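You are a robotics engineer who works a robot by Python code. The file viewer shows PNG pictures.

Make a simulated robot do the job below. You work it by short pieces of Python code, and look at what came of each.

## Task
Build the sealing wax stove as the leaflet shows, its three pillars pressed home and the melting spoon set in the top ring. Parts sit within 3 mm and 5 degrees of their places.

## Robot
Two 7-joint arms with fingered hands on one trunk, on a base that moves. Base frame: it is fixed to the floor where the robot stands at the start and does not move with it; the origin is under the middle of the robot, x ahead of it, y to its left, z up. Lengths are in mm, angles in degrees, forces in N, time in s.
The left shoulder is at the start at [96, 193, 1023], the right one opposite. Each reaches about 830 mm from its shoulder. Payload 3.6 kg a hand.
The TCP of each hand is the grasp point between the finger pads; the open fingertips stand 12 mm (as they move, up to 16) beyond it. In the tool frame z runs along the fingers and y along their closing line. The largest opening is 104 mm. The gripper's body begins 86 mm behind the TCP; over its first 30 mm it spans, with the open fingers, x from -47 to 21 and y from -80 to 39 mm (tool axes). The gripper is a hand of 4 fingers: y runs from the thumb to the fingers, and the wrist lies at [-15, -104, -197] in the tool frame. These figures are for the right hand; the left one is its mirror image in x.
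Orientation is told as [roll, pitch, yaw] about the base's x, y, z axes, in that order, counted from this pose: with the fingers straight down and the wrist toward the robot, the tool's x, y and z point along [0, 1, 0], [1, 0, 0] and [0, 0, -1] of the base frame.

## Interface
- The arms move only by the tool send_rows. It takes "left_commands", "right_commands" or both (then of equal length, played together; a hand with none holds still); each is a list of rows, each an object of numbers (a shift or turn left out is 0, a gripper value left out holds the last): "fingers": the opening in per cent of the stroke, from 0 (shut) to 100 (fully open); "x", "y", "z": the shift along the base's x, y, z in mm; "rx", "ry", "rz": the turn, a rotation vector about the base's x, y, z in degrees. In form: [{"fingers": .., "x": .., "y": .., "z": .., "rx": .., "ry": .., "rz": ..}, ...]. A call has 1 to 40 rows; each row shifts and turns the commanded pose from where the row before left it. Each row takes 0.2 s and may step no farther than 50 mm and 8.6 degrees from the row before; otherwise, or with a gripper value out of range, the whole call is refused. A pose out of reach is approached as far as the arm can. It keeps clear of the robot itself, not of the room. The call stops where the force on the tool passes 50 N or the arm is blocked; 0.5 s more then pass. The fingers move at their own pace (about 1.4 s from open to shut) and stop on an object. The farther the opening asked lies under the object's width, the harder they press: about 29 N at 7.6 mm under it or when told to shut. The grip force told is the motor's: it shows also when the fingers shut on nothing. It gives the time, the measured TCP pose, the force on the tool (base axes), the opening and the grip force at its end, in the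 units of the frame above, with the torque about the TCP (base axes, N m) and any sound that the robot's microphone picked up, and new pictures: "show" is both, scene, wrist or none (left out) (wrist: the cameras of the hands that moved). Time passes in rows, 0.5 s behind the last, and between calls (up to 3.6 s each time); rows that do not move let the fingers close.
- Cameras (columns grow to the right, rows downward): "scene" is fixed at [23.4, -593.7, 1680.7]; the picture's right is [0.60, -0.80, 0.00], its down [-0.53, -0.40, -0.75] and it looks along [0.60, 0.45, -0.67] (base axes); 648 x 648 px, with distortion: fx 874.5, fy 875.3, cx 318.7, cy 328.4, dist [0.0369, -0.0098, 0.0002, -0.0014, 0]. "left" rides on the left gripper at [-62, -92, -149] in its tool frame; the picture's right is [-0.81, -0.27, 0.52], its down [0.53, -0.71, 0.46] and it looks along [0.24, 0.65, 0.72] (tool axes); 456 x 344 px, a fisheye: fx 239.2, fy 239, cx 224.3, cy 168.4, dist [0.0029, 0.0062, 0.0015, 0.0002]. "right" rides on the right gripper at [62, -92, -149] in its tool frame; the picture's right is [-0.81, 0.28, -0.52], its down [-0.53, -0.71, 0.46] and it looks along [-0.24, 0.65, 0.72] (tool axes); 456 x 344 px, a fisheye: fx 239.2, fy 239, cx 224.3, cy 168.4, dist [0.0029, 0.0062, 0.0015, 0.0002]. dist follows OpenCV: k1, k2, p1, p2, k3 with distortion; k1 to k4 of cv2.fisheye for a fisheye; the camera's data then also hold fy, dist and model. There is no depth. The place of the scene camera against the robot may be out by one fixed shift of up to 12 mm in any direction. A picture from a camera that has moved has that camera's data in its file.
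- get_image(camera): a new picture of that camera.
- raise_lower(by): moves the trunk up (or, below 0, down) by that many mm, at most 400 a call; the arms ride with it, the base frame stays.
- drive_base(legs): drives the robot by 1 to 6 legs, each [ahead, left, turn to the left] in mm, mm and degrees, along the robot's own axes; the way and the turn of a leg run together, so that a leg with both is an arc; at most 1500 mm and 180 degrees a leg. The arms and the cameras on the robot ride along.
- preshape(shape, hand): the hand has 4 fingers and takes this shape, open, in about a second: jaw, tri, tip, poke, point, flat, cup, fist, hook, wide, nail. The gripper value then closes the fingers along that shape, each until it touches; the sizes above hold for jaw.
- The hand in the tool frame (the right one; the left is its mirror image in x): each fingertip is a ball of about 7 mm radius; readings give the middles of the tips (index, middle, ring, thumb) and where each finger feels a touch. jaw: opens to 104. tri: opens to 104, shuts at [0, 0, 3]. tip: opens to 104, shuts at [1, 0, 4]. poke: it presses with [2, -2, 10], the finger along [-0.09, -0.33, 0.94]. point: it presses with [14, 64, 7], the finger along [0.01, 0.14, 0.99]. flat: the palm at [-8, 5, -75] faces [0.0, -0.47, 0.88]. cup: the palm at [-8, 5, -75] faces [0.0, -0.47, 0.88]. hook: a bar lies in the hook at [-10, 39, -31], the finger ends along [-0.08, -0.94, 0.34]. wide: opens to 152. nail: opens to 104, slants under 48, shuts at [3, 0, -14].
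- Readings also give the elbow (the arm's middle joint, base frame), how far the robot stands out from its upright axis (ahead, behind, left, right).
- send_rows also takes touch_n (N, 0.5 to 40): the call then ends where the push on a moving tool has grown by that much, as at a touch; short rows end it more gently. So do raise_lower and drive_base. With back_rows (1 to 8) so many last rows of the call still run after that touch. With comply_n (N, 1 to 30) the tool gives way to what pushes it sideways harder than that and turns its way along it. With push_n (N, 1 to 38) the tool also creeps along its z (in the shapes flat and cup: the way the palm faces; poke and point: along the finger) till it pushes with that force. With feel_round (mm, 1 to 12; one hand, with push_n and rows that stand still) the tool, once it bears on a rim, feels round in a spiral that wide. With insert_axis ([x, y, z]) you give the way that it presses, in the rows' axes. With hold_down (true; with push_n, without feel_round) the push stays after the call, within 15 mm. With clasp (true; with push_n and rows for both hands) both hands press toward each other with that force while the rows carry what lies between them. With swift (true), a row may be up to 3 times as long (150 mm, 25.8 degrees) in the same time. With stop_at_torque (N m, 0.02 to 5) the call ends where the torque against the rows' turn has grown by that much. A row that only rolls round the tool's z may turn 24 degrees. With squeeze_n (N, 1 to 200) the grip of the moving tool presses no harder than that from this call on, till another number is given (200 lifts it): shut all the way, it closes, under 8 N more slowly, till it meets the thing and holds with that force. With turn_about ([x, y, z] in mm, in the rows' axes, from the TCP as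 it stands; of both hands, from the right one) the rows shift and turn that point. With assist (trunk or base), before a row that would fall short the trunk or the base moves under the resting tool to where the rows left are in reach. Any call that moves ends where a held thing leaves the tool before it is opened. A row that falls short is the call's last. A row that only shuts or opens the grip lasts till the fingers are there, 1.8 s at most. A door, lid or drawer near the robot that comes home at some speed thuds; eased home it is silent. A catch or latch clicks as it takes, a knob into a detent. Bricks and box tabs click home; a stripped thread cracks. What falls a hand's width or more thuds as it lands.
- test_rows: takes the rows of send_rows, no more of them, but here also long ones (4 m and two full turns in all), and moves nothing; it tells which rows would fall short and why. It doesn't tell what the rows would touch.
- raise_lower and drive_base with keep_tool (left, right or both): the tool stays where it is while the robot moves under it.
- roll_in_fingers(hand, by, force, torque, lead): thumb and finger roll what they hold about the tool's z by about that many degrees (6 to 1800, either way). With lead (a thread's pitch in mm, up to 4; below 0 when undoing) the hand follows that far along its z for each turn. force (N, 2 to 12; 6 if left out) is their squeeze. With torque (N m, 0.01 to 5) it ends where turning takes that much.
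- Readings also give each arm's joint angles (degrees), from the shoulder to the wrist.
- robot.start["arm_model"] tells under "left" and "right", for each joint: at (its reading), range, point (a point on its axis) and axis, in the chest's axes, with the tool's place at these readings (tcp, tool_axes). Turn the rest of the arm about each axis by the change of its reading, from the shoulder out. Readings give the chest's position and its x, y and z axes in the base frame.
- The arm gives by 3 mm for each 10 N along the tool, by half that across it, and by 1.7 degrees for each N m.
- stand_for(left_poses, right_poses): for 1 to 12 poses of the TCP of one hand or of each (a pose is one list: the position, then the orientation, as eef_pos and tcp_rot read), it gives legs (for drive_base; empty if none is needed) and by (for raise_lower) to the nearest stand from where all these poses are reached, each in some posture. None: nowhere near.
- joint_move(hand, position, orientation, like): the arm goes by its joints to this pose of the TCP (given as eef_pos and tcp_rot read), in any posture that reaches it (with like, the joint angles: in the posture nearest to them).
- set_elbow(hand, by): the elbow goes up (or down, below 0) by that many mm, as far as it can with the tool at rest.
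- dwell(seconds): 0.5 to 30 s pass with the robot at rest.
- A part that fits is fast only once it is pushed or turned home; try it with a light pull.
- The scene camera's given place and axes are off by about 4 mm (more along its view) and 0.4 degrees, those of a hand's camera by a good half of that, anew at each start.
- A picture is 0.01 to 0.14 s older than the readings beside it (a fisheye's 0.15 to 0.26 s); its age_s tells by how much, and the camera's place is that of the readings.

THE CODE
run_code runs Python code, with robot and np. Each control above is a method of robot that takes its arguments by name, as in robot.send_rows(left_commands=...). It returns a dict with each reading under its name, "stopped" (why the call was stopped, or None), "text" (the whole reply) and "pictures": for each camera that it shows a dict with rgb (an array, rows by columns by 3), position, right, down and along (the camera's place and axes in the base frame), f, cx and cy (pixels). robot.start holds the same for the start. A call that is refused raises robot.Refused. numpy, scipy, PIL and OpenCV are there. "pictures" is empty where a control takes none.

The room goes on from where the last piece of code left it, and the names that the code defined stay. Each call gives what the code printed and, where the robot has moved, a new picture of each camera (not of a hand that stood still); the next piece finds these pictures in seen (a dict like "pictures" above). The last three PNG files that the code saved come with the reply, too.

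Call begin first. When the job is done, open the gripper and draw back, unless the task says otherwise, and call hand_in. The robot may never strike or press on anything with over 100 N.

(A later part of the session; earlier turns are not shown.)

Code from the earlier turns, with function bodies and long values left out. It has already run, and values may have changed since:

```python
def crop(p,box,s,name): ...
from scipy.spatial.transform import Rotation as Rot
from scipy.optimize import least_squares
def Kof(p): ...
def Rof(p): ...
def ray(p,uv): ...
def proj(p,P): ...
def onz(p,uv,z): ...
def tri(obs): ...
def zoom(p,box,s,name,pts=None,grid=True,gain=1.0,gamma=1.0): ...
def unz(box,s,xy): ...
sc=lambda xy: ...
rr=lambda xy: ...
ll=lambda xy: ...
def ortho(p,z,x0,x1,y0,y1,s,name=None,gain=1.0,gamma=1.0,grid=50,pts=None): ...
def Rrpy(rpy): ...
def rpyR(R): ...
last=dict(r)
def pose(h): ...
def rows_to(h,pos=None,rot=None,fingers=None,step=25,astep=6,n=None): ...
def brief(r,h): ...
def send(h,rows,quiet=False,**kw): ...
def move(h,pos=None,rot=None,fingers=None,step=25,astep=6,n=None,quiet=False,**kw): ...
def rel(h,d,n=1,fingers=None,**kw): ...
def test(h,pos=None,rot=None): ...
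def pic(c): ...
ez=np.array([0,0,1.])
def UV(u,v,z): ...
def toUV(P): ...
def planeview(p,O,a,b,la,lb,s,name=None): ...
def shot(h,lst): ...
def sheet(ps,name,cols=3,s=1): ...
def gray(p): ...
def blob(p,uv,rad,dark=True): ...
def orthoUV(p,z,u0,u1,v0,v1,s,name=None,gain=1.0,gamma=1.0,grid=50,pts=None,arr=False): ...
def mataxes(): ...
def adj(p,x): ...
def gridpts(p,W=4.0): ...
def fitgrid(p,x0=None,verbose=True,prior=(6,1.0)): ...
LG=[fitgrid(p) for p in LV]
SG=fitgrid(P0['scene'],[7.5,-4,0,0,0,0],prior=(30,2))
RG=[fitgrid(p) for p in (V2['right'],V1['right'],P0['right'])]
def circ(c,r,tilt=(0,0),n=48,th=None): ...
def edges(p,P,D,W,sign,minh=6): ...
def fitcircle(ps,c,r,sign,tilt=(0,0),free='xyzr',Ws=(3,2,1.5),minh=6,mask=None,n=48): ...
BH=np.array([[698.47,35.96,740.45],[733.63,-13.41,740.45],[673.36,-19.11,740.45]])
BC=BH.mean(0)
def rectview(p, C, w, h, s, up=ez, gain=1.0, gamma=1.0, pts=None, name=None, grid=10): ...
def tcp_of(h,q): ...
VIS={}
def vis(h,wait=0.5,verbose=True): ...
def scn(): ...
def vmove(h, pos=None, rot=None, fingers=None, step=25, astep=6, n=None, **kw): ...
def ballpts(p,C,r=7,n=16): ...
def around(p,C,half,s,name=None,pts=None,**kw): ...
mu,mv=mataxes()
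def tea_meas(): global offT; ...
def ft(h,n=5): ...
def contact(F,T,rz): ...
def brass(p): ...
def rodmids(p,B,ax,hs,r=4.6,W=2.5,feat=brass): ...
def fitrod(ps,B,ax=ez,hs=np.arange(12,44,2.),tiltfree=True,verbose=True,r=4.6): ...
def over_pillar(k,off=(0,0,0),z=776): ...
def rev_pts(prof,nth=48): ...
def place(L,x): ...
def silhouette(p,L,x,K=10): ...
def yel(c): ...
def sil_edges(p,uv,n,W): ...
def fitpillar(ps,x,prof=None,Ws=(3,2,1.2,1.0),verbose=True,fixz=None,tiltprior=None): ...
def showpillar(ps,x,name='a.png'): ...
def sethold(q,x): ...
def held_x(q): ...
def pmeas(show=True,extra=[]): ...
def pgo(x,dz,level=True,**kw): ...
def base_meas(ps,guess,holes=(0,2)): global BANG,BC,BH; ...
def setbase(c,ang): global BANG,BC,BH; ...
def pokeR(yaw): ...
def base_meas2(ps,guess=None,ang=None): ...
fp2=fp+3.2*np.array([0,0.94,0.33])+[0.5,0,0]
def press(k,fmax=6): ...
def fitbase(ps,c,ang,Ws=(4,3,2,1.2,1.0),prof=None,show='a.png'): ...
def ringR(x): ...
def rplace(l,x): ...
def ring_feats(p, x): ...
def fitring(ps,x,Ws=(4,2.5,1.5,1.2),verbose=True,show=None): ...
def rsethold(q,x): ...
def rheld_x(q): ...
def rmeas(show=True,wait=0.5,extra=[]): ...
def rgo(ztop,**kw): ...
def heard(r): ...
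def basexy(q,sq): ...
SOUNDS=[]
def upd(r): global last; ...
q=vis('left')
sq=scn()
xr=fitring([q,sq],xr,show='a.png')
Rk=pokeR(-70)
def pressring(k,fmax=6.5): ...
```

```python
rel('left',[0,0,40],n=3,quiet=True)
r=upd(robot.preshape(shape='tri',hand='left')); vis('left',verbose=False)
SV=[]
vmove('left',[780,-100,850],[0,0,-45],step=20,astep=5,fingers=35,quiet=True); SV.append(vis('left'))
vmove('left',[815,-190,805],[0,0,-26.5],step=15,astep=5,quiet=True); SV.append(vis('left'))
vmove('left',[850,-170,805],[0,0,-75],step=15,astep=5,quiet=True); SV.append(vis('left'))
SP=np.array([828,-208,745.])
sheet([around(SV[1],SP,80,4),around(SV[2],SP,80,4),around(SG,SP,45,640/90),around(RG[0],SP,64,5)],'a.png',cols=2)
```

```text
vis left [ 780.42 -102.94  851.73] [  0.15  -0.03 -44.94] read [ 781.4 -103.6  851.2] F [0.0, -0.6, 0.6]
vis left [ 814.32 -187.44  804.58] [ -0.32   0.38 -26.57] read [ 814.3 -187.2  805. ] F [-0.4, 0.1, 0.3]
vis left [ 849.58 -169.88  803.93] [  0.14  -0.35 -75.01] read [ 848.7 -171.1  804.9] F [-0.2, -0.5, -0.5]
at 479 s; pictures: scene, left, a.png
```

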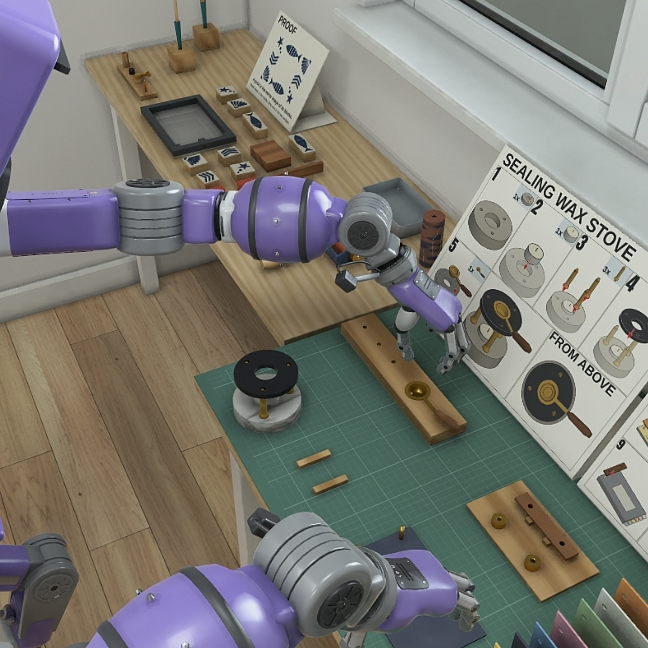

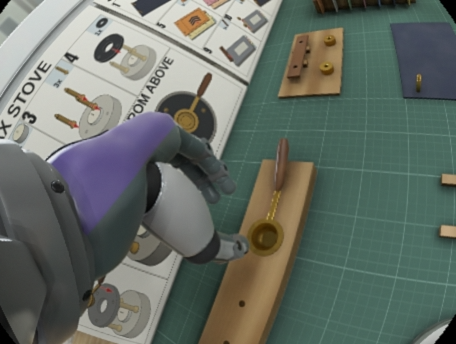

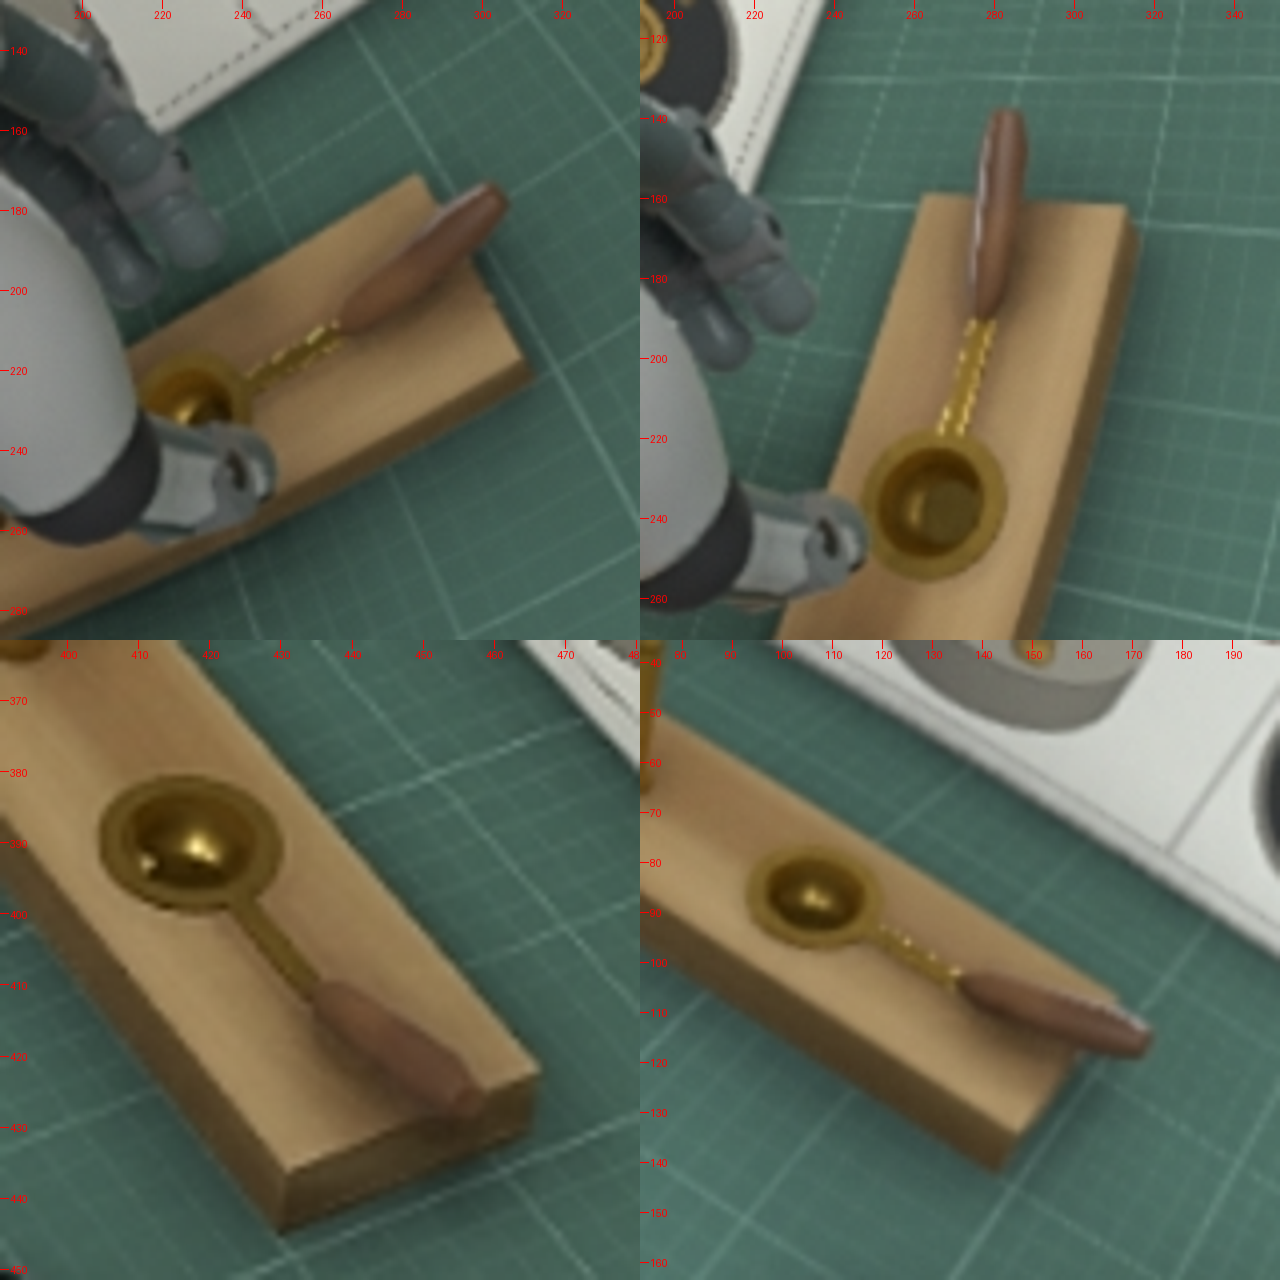

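```python
xs=fitcircle([SV[2],SG,RG[0],SV[0],LG[5]],[847,-164,740],19.5,1,minh=3)
xs_i=fitcircle([SV[2],SG,RG[0],SV[0],LG[5]],xs[:3],14.5,1,minh=3)
def org(p,C,half): return np.round(proj(p,C)).astype(int)-half
def px(k,xy):
    p,hf,s,o=[(SV[1],80,4,(0,0)),(SV[2],80,4,(640,0)),(SG,45,640/90,(0,640)),(RG[0],64,5,(640,640))][k]
    return p,unz(org(p,SP,hf),s,np.array(xy)-o)
for nm,pts in dict(start=[(345,325),(985,314),(318,990),(962,982)],end=[(498,193),(1008,113),(474,1101),(1146,1043)],mid=[(425,258),(1000,210),(395,1044),(1055,1010)],rim=[(250,383),(953,433),(240,900),(878,933)]).items():
    X,e=tri([px(k,pts[k]) for k in range(4)]); d=X-xs[:3]; print(nm,X,np.array(e).tolist(),'r',np.hypot(*d[:2]),'az',np.degrees(np.arctan2(d[1],d[0])),'dz',d[2])
```

```text
circle [ 845.91 -165.33  738.95   19.88    0.      0.  ] n 203 med 0.21
circle [ 845.62 -165.31  740.27   13.95    0.      0.  ] n 238 med 0.14
start [ 823.02 -209.54  742.59] [[-0.4, 0.8], [-0.3, -0.1], [0.0, 0.1], [0.5, 0.2]] r 49.782590421431756 az -117.36725486532181 dz 3.643052908532468
end [ 801.78 -255.02  758.29] [[-0.0, -0.2], [-0.6, 0.1], [-0.5, 0.1], [0.3, 0.2]] r 99.96295576192885 az -116.19625770914358 dz 19.33805184176117
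mid [ 811.61 -232.85  751.37] [[-1.0, 0.9], [-0.8, -0.7], [-0.2, 0.2], [0.4, 0.6]] r 75.73898089878405 az -116.92957527476894 dz 12.416624490040363
rim [ 837.59 -183.21  739.1 ] [[-0.3, 0.4], [-0.4, -1.1], [0.4, 0.6], [-1.0, -0.3]] r 19.723334173132905 az -114.9540220586456 dz 0.14911918966015492
at 479 s; pictures: none, as the robot has not moved
```

```python
SC=np.array([845.75,-165.3,740.3]); SAZ=-116.6
hd=np.array([np.cos(np.radians(SAZ)),np.sin(np.radians(SAZ)),0])
SL=np.radians(18); ha=hd*np.cos(SL)+ez*np.sin(SL)
HP=np.r_[(SC+79*hd)[:2],751.9]
tx=-ha; ty=np.array([np.cos(np.radians(SAZ+90)),np.sin(np.radians(SAZ+90)),0]); tz=np.cross(tx,ty)
Rs=np.stack([tx,ty,tz],1); print(rpyR(Rs),tz)
g=HP-Rs@np.array([0,0.5,5.3])
rows=rows_to('left',g-45*tz,Rs)+[dict(zip('xyz',map(float,15*tz)))]*3
print(robot.test_rows(left_commands=rows)['text'])
vmove('left',g-45*tz,Rs,fingers=30,step=12,astep=5,touch_n=3); vis('left')
vmove('left',g-16*tz,Rs,step=7,touch_n=2.5); q=vis('left'); sq=scn()
print((HP-q['vt'][0])@q['vt'][1])
ax=HP+np.arange(-30,25,5)[:,None]*ha
sheet([around(sq,HP,40,8,pts=proj(sq,ax)),around(q,HP,53,6,pts=proj(q,ax))],'a.png',cols=2)
```

```text
[-18.    0.  -26.6] [-0.14 -0.28 -0.95]
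every row is in reach
left fingertips at the last pose, as now bent (base frame): [[831.0, -253.0, 755.0], [838.0, -240.0, 750.0], [825.0, -194.0, 802.0], [789.0, -223.0, 753.0]]
t=481.8 left: pos [818.3, -223.1, 799.6] rot [-17.9, 0.3, -26.4] F [-0.2, 0.4, 1.0] T [0.0, 0.01, -0.02] w 31.3 gf 0.1 stopped=None left joints allow a turn about the tool's z of: [40.0, -30.0]
vis left [ 818.45 -222.91  801.04] [-17.8    0.28 -26.41] read [ 818.7 -222.8  799.5] F [-0.6, 0.2, 0.3]
t=483.9 left: pos [811.8, -229.6, 772.0] rot [-18.1, -0.3, -26.9] F [-0.4, 0.0, -0.5] T [0.02, 0.01, 0.02] w 31.3 gf 0.1 stopped=None left joints allow a turn about the tool's z of: [30.0, -30.0]
vis left [ 811.62 -229.47  772.73] [-17.99  -0.18 -26.91] read [ 811.7 -229.7  772.2] F [0.6, 0.2, 0.1]
[ 0.41  1.76 21.77]
at 484 s; pictures: scene, left, a.png
```

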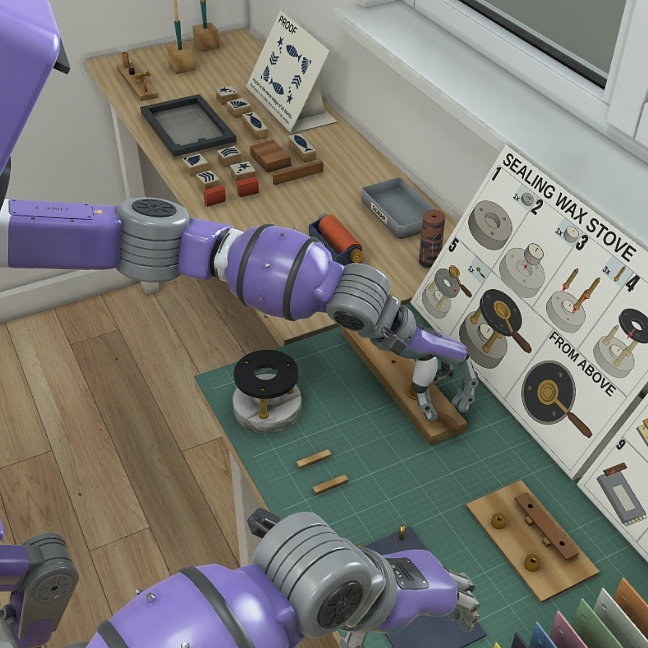

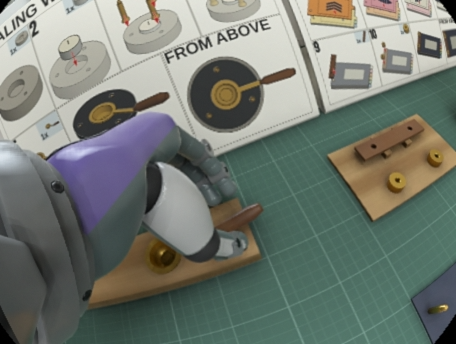

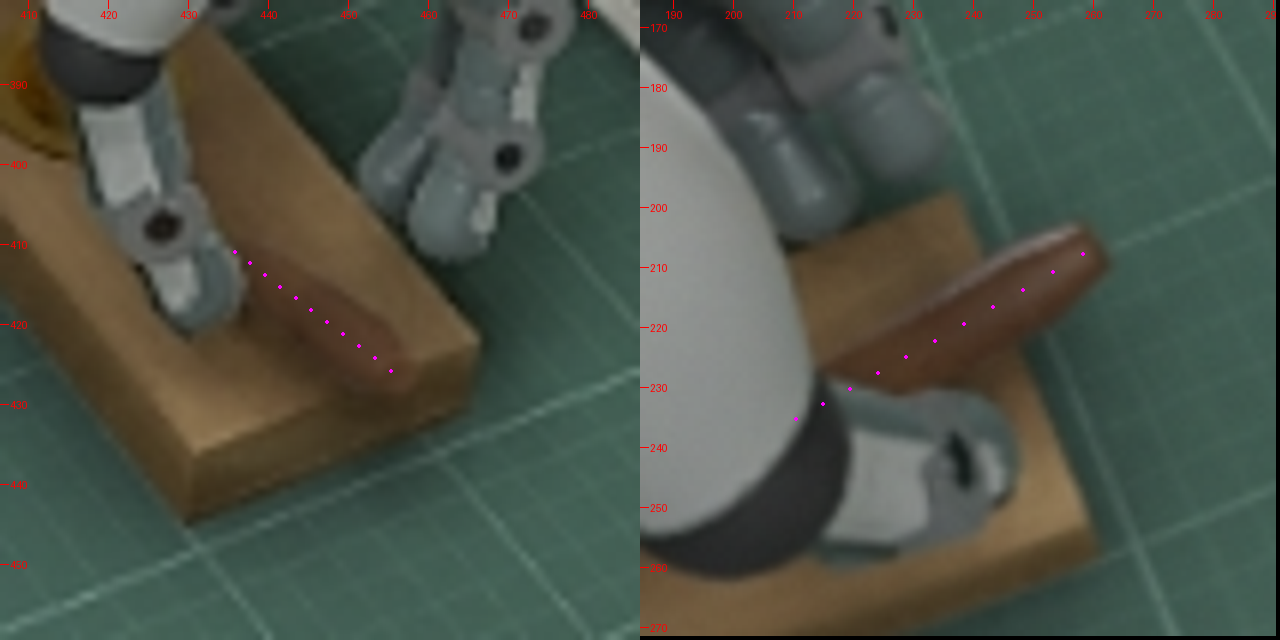

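```python
vmove('left',g,Rs,step=3,touch_n=2); q=vis('left')
for i in range(3):
    o=(HP-q['vt'][0])@q['vt'][1]; print('handle in tool',o)
    if abs(o[1]-0.5)<1 and abs(o[2]-5.3)<0.8: break
    vmove('left',g,None,touch_n=2); q=vis('left')
r=send('left',[dict(fingers=0)],squeeze_n=8); print(r['left_fingertips'])
F,T=ft('left',2); print(F,T,last['left_grip_width'],last['left_gripper_force'],[l for l in last['text'].split('\n') if 'touch' in l],last['left_fingertips'])
q=vis('left'); sq=scn()
pp=circ(SC,20,n=24)[0]
sheet([around(sq,SP,45,640/90,pts=proj(sq,pp)),around(q,SP,80,4,pts=proj(q,pp))],'a.png',cols=2)
```

```text
t=486.0 left: pos [811.7, -234.8, 755.2] rot [-18.4, 0.0, -26.7] F [0.8, 0.1, -0.1] T [0.01, 0.0, 0.01] w 31.3 gf 0.2 stopped=None left joints allow a turn about the tool's z of: [30.0, -20.0]
vis left [ 811.14 -234.16  756.38] [-18.25  -0.04 -26.64] read [ 811.5 -234.9  755.2] F [-0.1, -0.8, -1.2]
handle in tool [-0.43  0.11  4.86]
t=488.2 left: pos [811.6, -234.8, 755.1] rot [-18.4, 0.0, -26.7] F [0.0, -0.3, 0.6] T [0.02, 0.02, 0.03] w 5.5 gf 7.3 stopped=None left joints allow a turn about the tool's z of: [30.0, -20.0] | left_mean force: [0.19, -0.01, 0.4] | left_touch: [[-9.2, 3.7, 4.0], [9.4, 5.2, 3.1], -, [-0.1, -8.5, 2.5]]
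[[-9.0, 9.2, 4.9], [8.8, 10.6, 3.6], [24.7, -6.9, -60.3], [0.1, -12.6, 2.6]]
[-0.19 -0.08 -0.02] [0.01 0.   0.  ] 6.4 7.7 ['left_touch: [[-8.9, 4.1, 3.1], [8.1, 4.6, 3.0], -, [0.2, -8.6, 3.3]]'] [[-8.9, 8.5, 4.7], [8.8, 10.6, 3.6], [24.8, -5.2, -65.4], [0.1, -12.6, 2.6]]
vis left [ 811.16 -234.14  756.35] [-18.25  -0.04 -26.64] read [ 811.5 -234.9  755.2] F [-0.4, 0.0, -0.2]
at 490 s; pictures: scene, left, a.png
```

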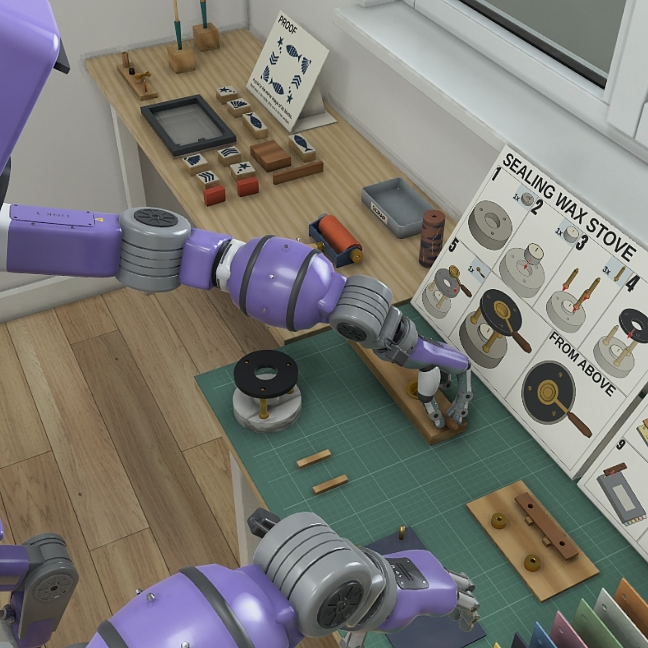

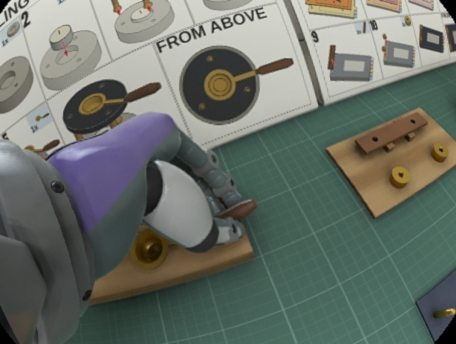

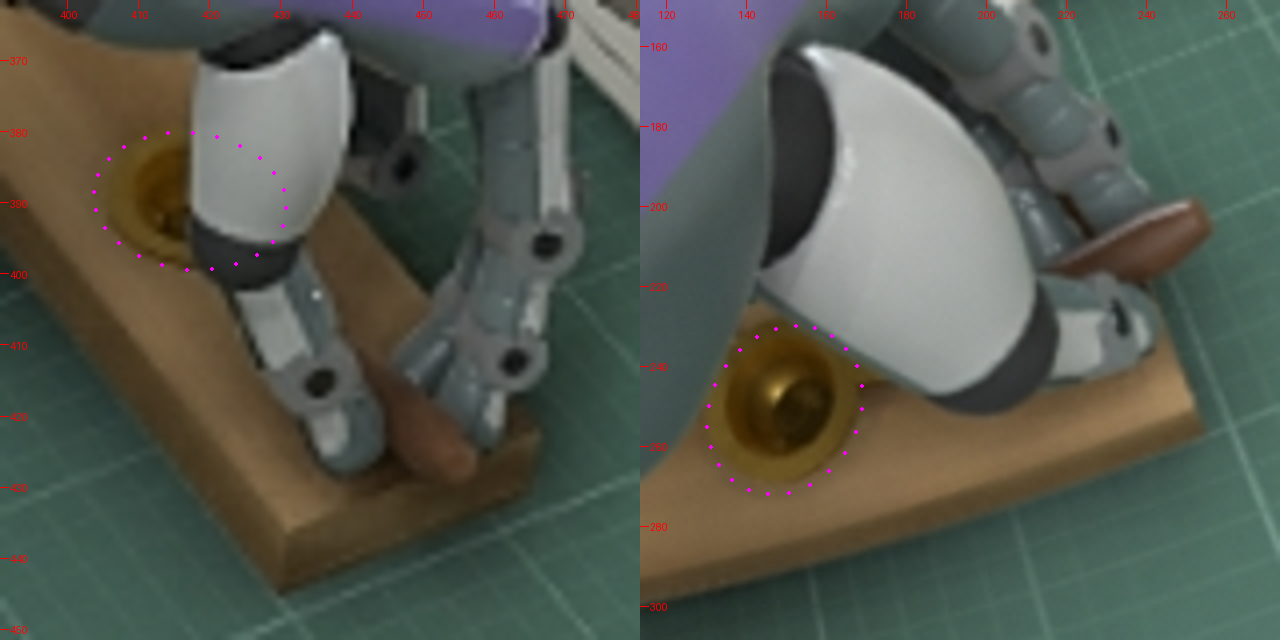

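```python
r=send('left',[dict(fingers=0)],squeeze_n=11); print(r['left_fingertips'])
q0=vis('left')
r=send('left',[dict(z=2.) for _ in range(12)],touch_n=4)
q=vis('left',wait=2); sq=scn()
SH=(SC-q0['vt'][0])@q0['vt'][1]; C=q['vt'][0]+q['vt'][1]@SH
pp=circ(C,20,n=24)[0]
sheet([around(sq,C+35*hd,45,640/90,pts=proj(sq,pp)),around(q,C+35*hd,80,4,pts=proj(q,pp))],'a.png',cols=2); print(last['left_mean force'],last['left_ft_torque'])
```

```text
t=490.4 left: pos [811.6, -234.9, 755.2] rot [-18.4, 0.0, -26.7] F [-0.3, 0.2, -0.1] T [0.0, -0.02, 0.01] w 5.9 gf 10.9 stopped=None left joints allow a turn about the tool's z of: [30.0, -20.0] | left_mean force: [-0.23, 0.33, 0.06] | left_touch: [[-9.2, 5.7, 2.7], [8.8, 5.6, 2.9], -, [-0.4, -6.7, 3.8]]
[[-8.9, 8.5, 4.7], [8.8, 10.6, 3.6], [25.5, -3.1, -66.0], [-0.3, -11.5, 2.8]]
vis left [ 811.18 -234.13  756.32] [-18.25  -0.04 -26.64] read [ 811.6 -234.9  755.2] F [0.9, 0.5, 0.6]
t=493.6 left: pos [810.2, -234.9, 779.6] rot [-18.5, 0.0, -26.6] F [-0.7, -0.6, -0.8] T [-0.05, 0.02, -0.01] w 6.1 gf 10.5 stopped=None left joints allow a turn about the tool's z of: [30.0, -30.0] | left_touch: [[-9.3, 4.2, 2.4], [8.4, 5.1, 2.7], -, [-0.2, -8.3, 3.3]]
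vis left [ 810.37 -234.51  779.76] [-18.32   0.03 -26.65] read [ 809.9 -235.1  779.5] F [0.3, -0.1, -1.2]
[0.16, -0.01, -0.23] [0.02, 0.0, 0.0]
at 496 s; pictures: scene, left, a.png
```

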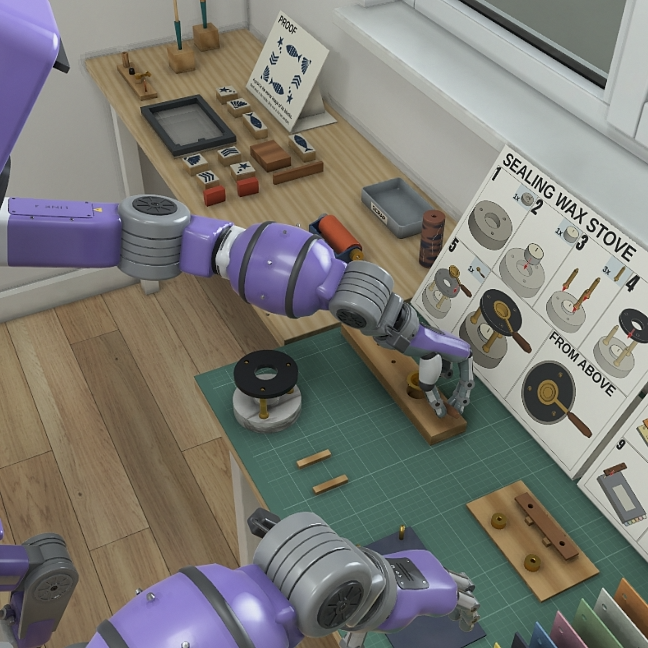

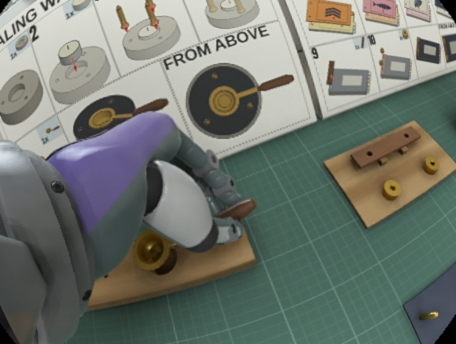

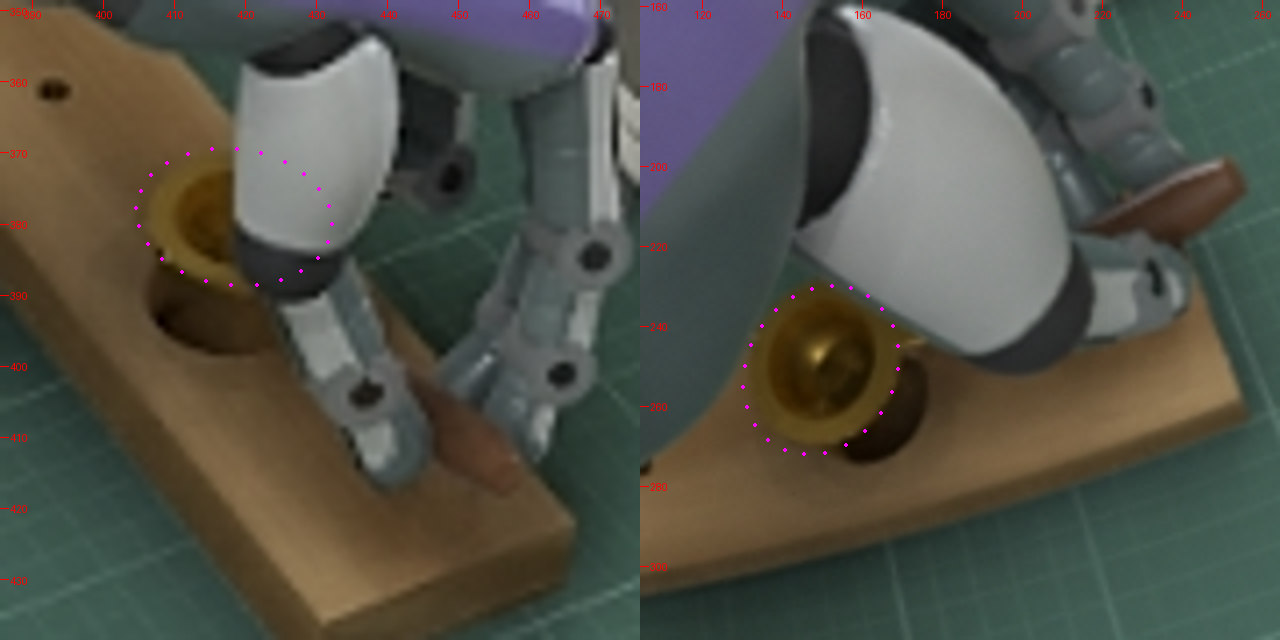

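```python
r=rel('left',[0,0,70],n=7); assert r['stopped'] is None
q=vis('left'); sq=scn()
xr=fitring([sq,q],xr,Ws=(2,1.2)); print(xr)
RC2=np.array([699.75,3.55,794.4]); TAZ=BANG-90; print('target az',TAZ)
Rt=Rot.from_euler('z',TAZ-SAZ,degrees=True).as_matrix()@q0['vt'][1]
tg=RC2+[0,0,32]-Rt@SH
test('left',tg,Rt)
vmove('left',np.r_[tg[:2],q['vt'][0][2]],Rt,step=12,touch_n=3); q=vis('left'); sq=scn()
C=q['vt'][0]+q['vt'][1]@SH
pp=circ(C,20,n=24)[0]
sheet([around(sq,C+35*hd,45,640/90,pts=proj(sq,pp)),around(q,C+35*hd,80,4,pts=proj(q,pp))],'a.png',cols=2); print(C)
```

```text
t=497.4 left: pos [811.8, -234.7, 850.4] rot [-18.5, 0.0, -26.7] F [-0.3, -0.5, 0.0] T [0.01, 0.01, 0.03] w 6.1 gf 10.5 stopped=None left joints allow a turn about the tool's z of: [50.0, -30.0] | left_touch: [[-9.2, 4.1, 2.9], [8.2, 4.5, 2.7], -, [-0.6, -7.8, 3.2]]
vis left [ 812.2  -234.15  851.35] [-18.29   0.05 -26.63] read [ 811.9 -234.7  850.2] F [0.6, -1.1, -0.1]
ring [699.28   2.3  795.5    0.04  -0.06  90.76] infl [-0.03  0.12] n [{'o': 89, 'i': 22, 't': 50, 'h': 2}, {'o': 0, 'i': 0, 't': 0, 'h': 0}] med 0.07
[699.28   2.3  795.5    0.04  -0.06  90.76]
target az -118.3
every row is in reach
left fingertips at the last pose, as now bent (base frame): [[665.0, -78.0, 841.0], [674.0, -63.0, 835.0], [679.0, -24.0, 897.0], [650.0, -60.0, 839.0]]
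t=507.3 left: pos [662.4, -65.9, 847.1] rot [-18.3, -0.1, -28.1] F [0.3, -1.2, -0.5] T [0.01, -0.02, -0.05] w 6.1 gf 11.4 stopped=None left joints allow a turn about the tool's z of: [60.0, -90.0] | left_touch: [[-8.6, 4.5, 3.5], [9.3, 5.0, 3.0], -, [0.5, -7.8, 3.2]]
vis left [663.3  -65.51 848.36] [-18.28   0.11 -28.08] read [662.3 -65.9 846.9] F [-0.1, -0.6, 0.3]
[699.54   2.44 832.3 ]
at 508 s; pictures: scene, left, a.png
```

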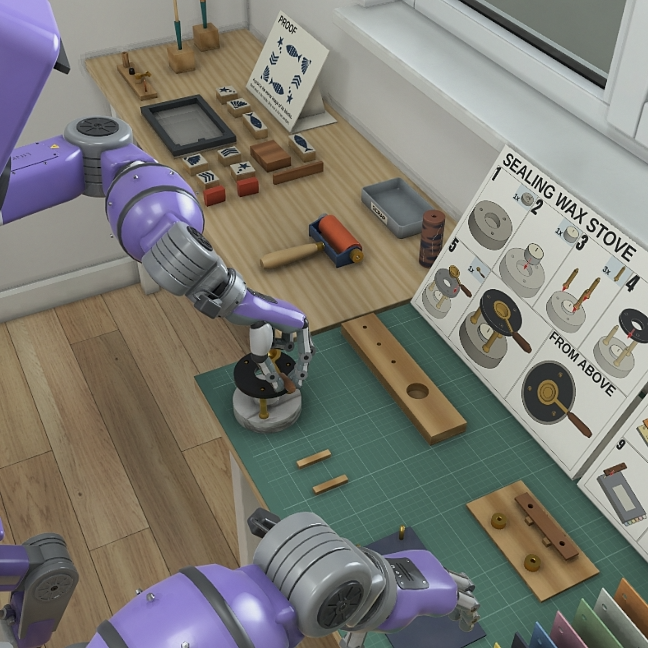

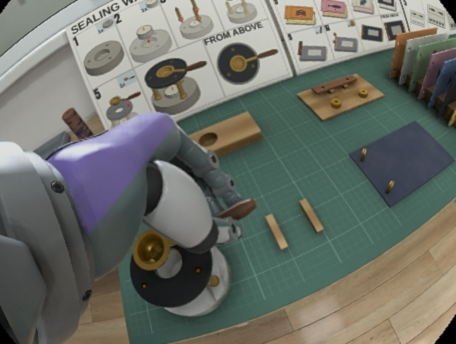

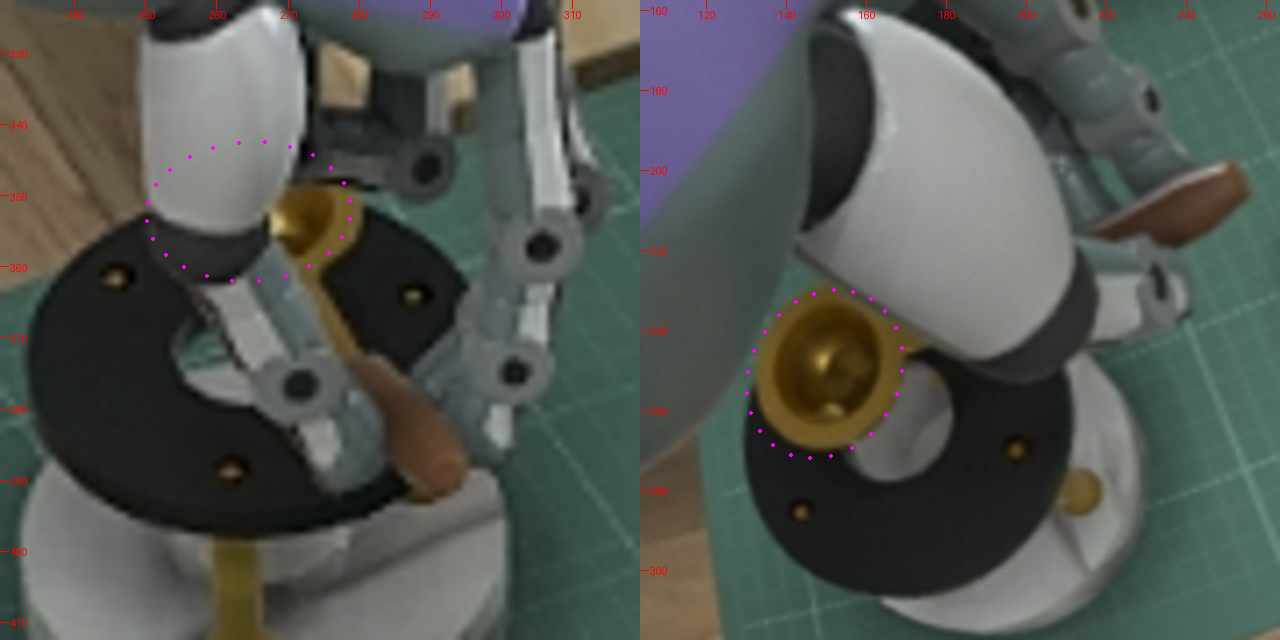

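```python
def fitbowl(ps,x,Ws=(4,2.5,1.5,1.2),R=19.6,verbose=True):
    x=np.array(x,float); th=np.arange(72)*2*np.pi/72; D=np.stack([np.cos(th),np.sin(th),0*th],1); x0=x.copy()
    for W in Ws:
        O=[]
        for p in ps:
            f=D@(p['position']-x[:3]); l=R*D-np.where(f>0,1.8,0)[:,None]*ez
            uv=proj(p,place(l,x)); t=proj(p,place(l+0.1*np.cross(ez,D),x))-uv; n=np.stack([t[:,1],-t[:,0]],1); n/=np.linalg.norm(n,axis=1)[:,None]
            n*=np.sign(((proj(p,place(l+0.1*D,x))-uv)*n).sum(1))[:,None]
            ok,e=sil_edges(p,uv,n,W); O.append((p,l[ok],e[ok],n[ok]))
        s=least_squares(lambda y:np.r_[np.concatenate([((proj(p,place(l,y))-e)*n).sum(1) for p,l,e,n in O if len(l)>1]),(y[3:]-x0[3:])*0.1,(y[:3]-x0[:3])*0.03],x,loss='cauchy',f_scale=0.3); x=s.x
    if verbose: print('bowl',x,'n',[len(o[1]) for o in O],'med',np.round(np.median(np.abs(s.fun)),2))
    return x,O
xr=fitring([sq,q],np.r_[RC2,0,0,91.4],Ws=(2,1.2))
xw,O=fitbowl([q,sq],np.r_[C+2*mu,0,0])
pp=circ(xw[:3],19.6,xw[3:],n=24)[0]
sheet([around(sq,C+20*hd,32,10,pts=np.r_[proj(sq,pp),O[1][2]]),around(q,C,40,8,pts=np.r_[proj(q,pp),O[0][2]])],'a.png',cols=2)
E=tri([(sq,unz(org(sq,C+35*hd,45),640/90,(440,478))),(q,unz(org(q,C+35*hd,80),4,(1238-640,178)))]); d=E[0]-xw[:3]; print(E,np.hypot(*d[:2]),np.degrees(np.arctan2(d[1],d[0])),d[2])
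```

```text
ring [700.31   3.19 794.18   0.01  -0.28  91.64] infl [-0.1  0.6] n [{'o': 61, 'i': 12, 't': 21, 'h': 9}, {'o': 51, 'i': 16, 't': 7, 'h': 21}] med 0.1
bowl [701.15   0.63 831.64  -4.07   1.42] n [52, 14] med 0.1
(array([650.9 , -84.17, 851.24]), [array([ 0.5, -0.5]), array([0.7, 1.1])]) 98.56610153246243 -120.65251344570041 19.594630589659232
at 508 s; pictures: a.png
```

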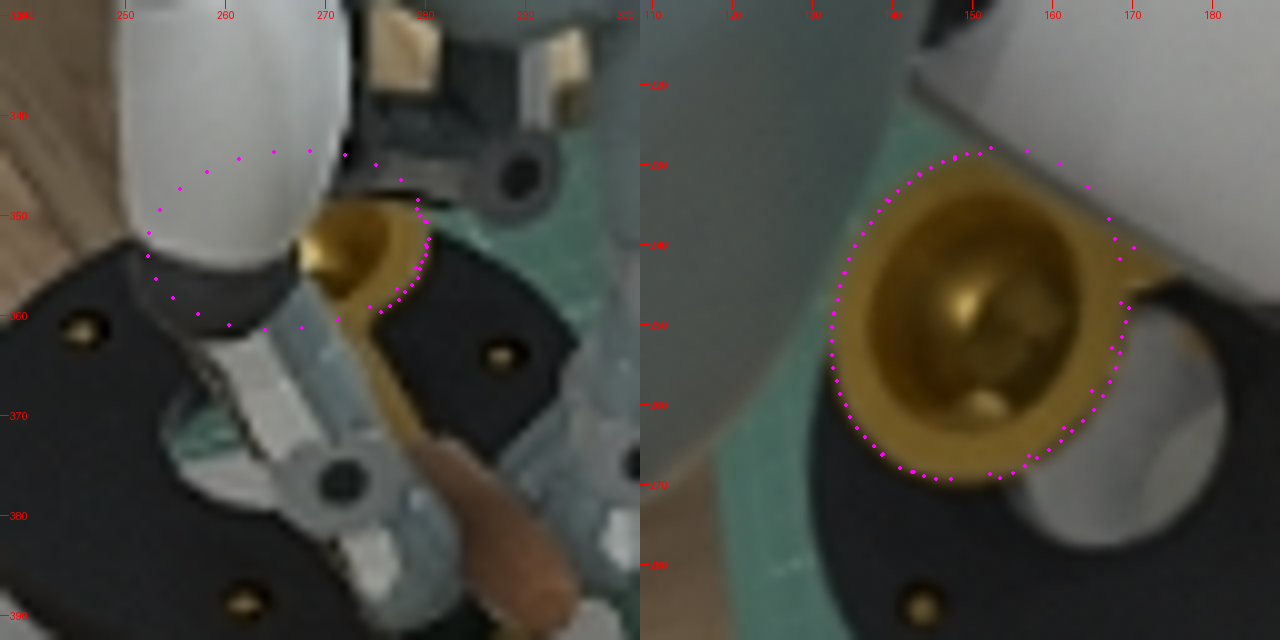

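```python
RC2=np.array([700.1,3.3,794.3])
tp,tR=q['vt']; SH=(xw[:3]-tp)@tR
hdn=np.array([np.cos(np.radians(TAZ)),np.sin(np.radians(TAZ)),0])
Rt=Rot.from_rotvec(np.cross(ez,hdn)*1.3,degrees=True).as_matrix()@Rot.from_euler('z',2.3,degrees=True).as_matrix()@tR
def smeas():
    global SH
    q=vis('left',verbose=False); sq=scn(); tp,tR=q['vt']; C=tp+tR@SH
    xw,O=fitbowl([q,sq],np.r_[C,0,0],Ws=(2.5,1.5,1.2),R=19.7); SH=0.5*SH+0.5*(xw[:3]-tp)@tR
    print('bowl-ring',xw[:3]-RC2,'by hand',C-RC2,'F',last['left_mean force'])
    pp=circ(xw[:3],19.7,xw[3:],n=24)[0]
    sheet([around(sq,C+20*hd,32,10,pts=proj(sq,pp)),around(q,C,40,8,pts=proj(q,pp))],'a.png',cols=2)
    return xw
vmove('left',RC2+[0,0,13]-Rt@SH,Rt,step=4,touch_n=1.8); xw=smeas()
```

```text
t=509.6 left: pos [664.5, -65.8, 823.4] rot [-16.8, -0.1, -26.1] F [0.0, -0.3, -1.1] T [0.01, 0.05, 0.03] w 6.1 gf 11.0 stopped=None left joints allow a turn about the tool's z of: [60.0, -90.0] | left_touch: [[-9.9, 4.0, 3.1], [8.3, 5.1, 2.7], -, [-0.2, -7.4, 2.7]]
bowl [700.34   3.02 809.86  -3.75   0.42] n [45, 13] med 0.1
bowl-ring [ 0.24 -0.28 15.56] by hand [ 0.66  0.13 14.47] F [-0.26, -0.25, -0.28]
at 510 s; pictures: scene, left, a.png
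```

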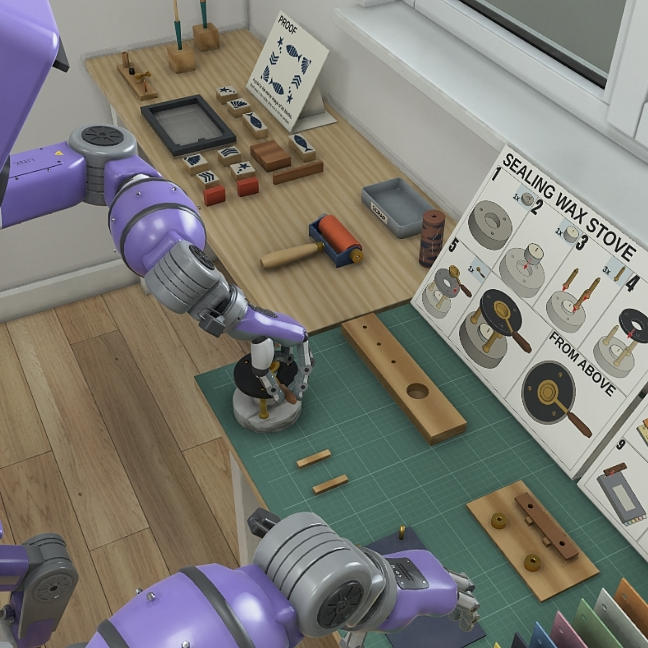

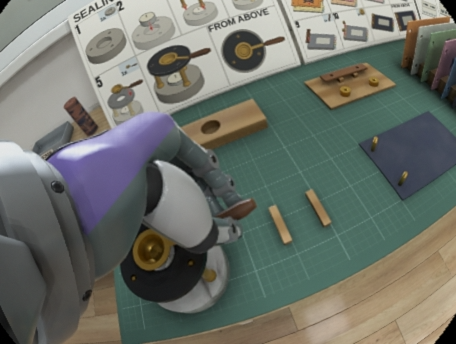

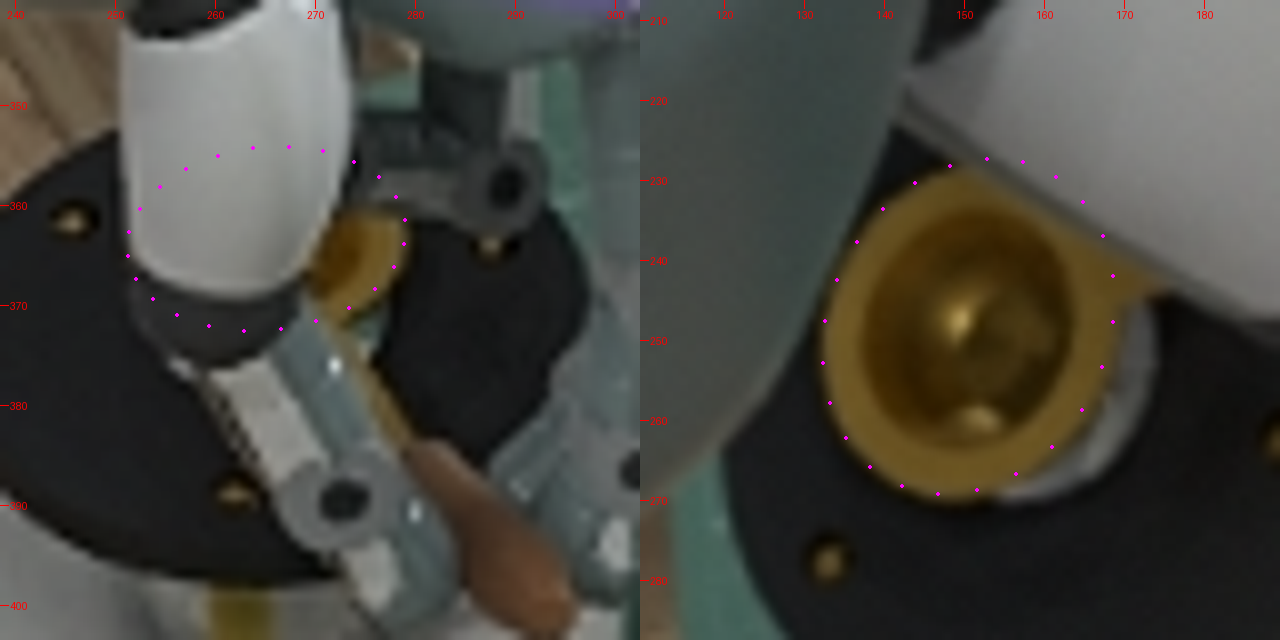

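```python
send('left',[dict(z=-1.0) for _ in range(8)],touch_n=1.8); xw=smeas()
e=RC2-xw[:3]; d=e[:2]*0.7 if np.linalg.norm(e[:2])>0.6 else np.zeros(2)
n=int(np.ceil((xw[2]-RC2[2]-1.8)/0.8))
send('left',[dict(x=float(d[0]),y=float(d[1]),z=-0.8)]+[dict(z=-0.8) for _ in range(n-1)],touch_n=1.8); xw=smeas()
```

```text
t=512.0 left: pos [664.4, -64.9, 816.4] rot [-17.0, -0.1, -25.9] F [0.1, -0.2, 0.4] T [-0.03, 0.0, 0.03] w 6.1 gf 11.0 stopped=None left joints allow a turn about the tool's z of: [60.0, -90.0] | left_touch: [[-9.1, 4.4, 2.6], [9.3, 5.1, 3.1], -, [-0.2, -7.8, 2.5]]
bowl [701.07   3.92 801.07  -4.56  -1.25] n [40, 11] med 0.11
bowl-ring [0.97 0.62 6.77] by hand [ 0.07 -0.05  8.21] F [-0.12, 0.26, -0.15]
t=514.2 left: pos [663.6, -65.8, 809.7] rot [-16.9, 0.0, -26.0] F [-0.7, 0.5, 0.6] T [0.04, 0.0, -0.01] w 6.1 gf 10.4 stopped=None left joints allow a turn about the tool's z of: [60.0, -90.0] | left_touch: [[-9.3, 4.6, 3.0], [7.9, 5.5, 3.9], -, [0.6, -8.2, 3.8]]
bowl [697.55   2.6  800.92   0.01   0.82] n [47, 11] med 0.09
bowl-ring [-2.55 -0.7   6.62] by hand [ 0.01 -0.47  0.78] F [-0.7, 0.22, 0.57]
at 515 s; pictures: scene, left, a.png
```

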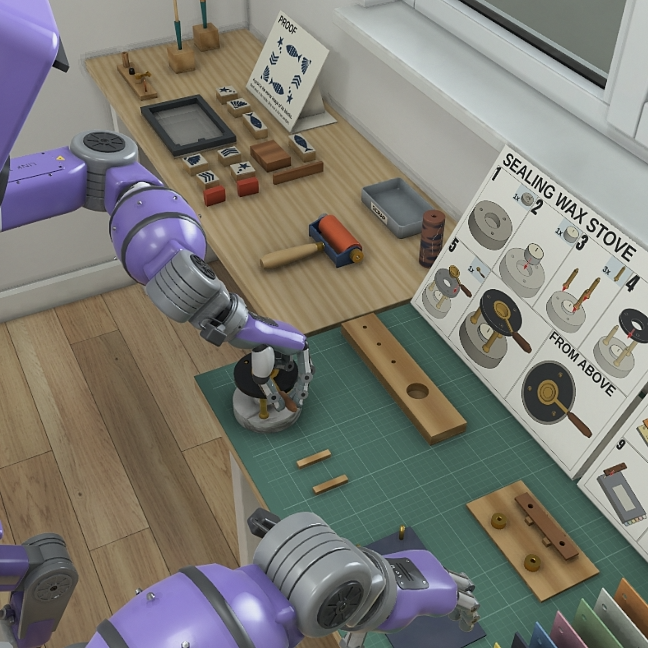

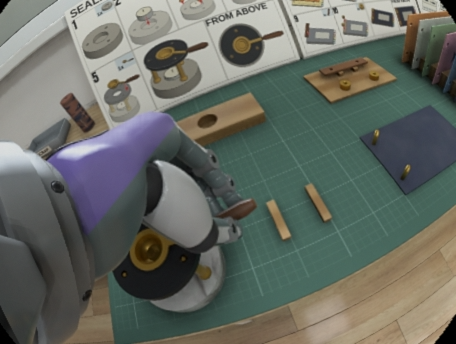

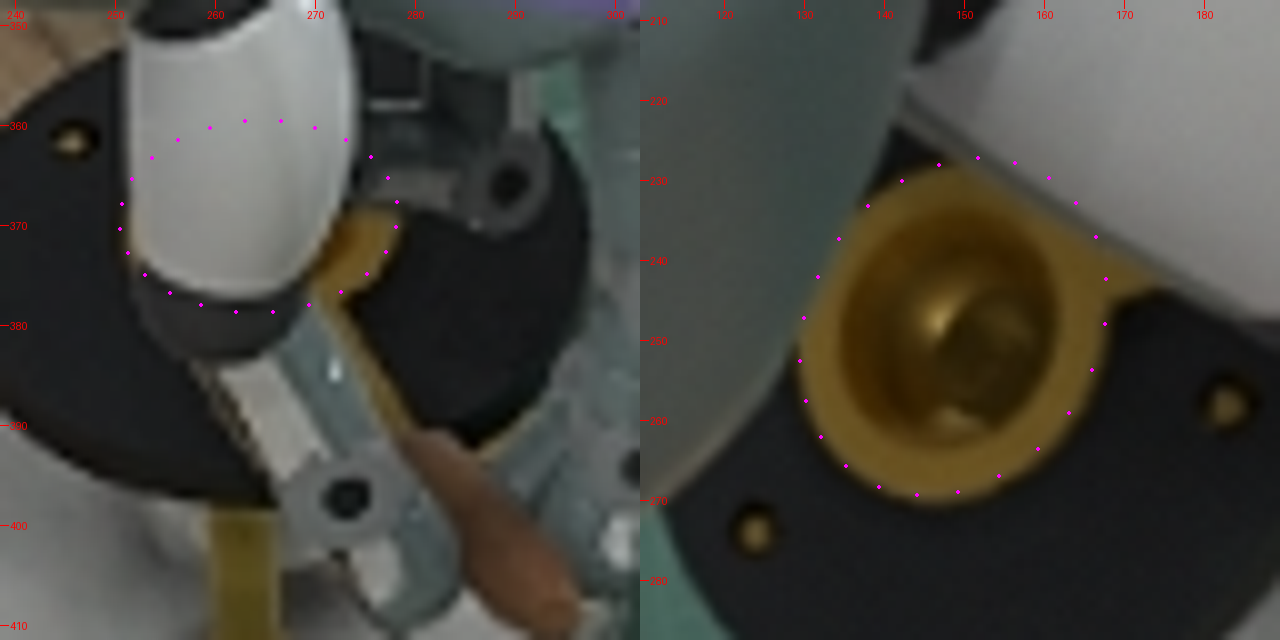

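```python
q=VIS['left']; sq=scn(); C=RC2+[0,0,1.8]
pp=np.r_[circ(C,20,n=24)[0],circ(C,14,n=16)[0],C+np.arange(20,52,4)[:,None]*hdn]
sheet([around(sq,C+20*hd,32,10,pts=proj(sq,pp)),around(q,C,40,8,pts=proj(q,pp))],'a.png',cols=2)
```

```text
at 515 s; pictures: a.png
```

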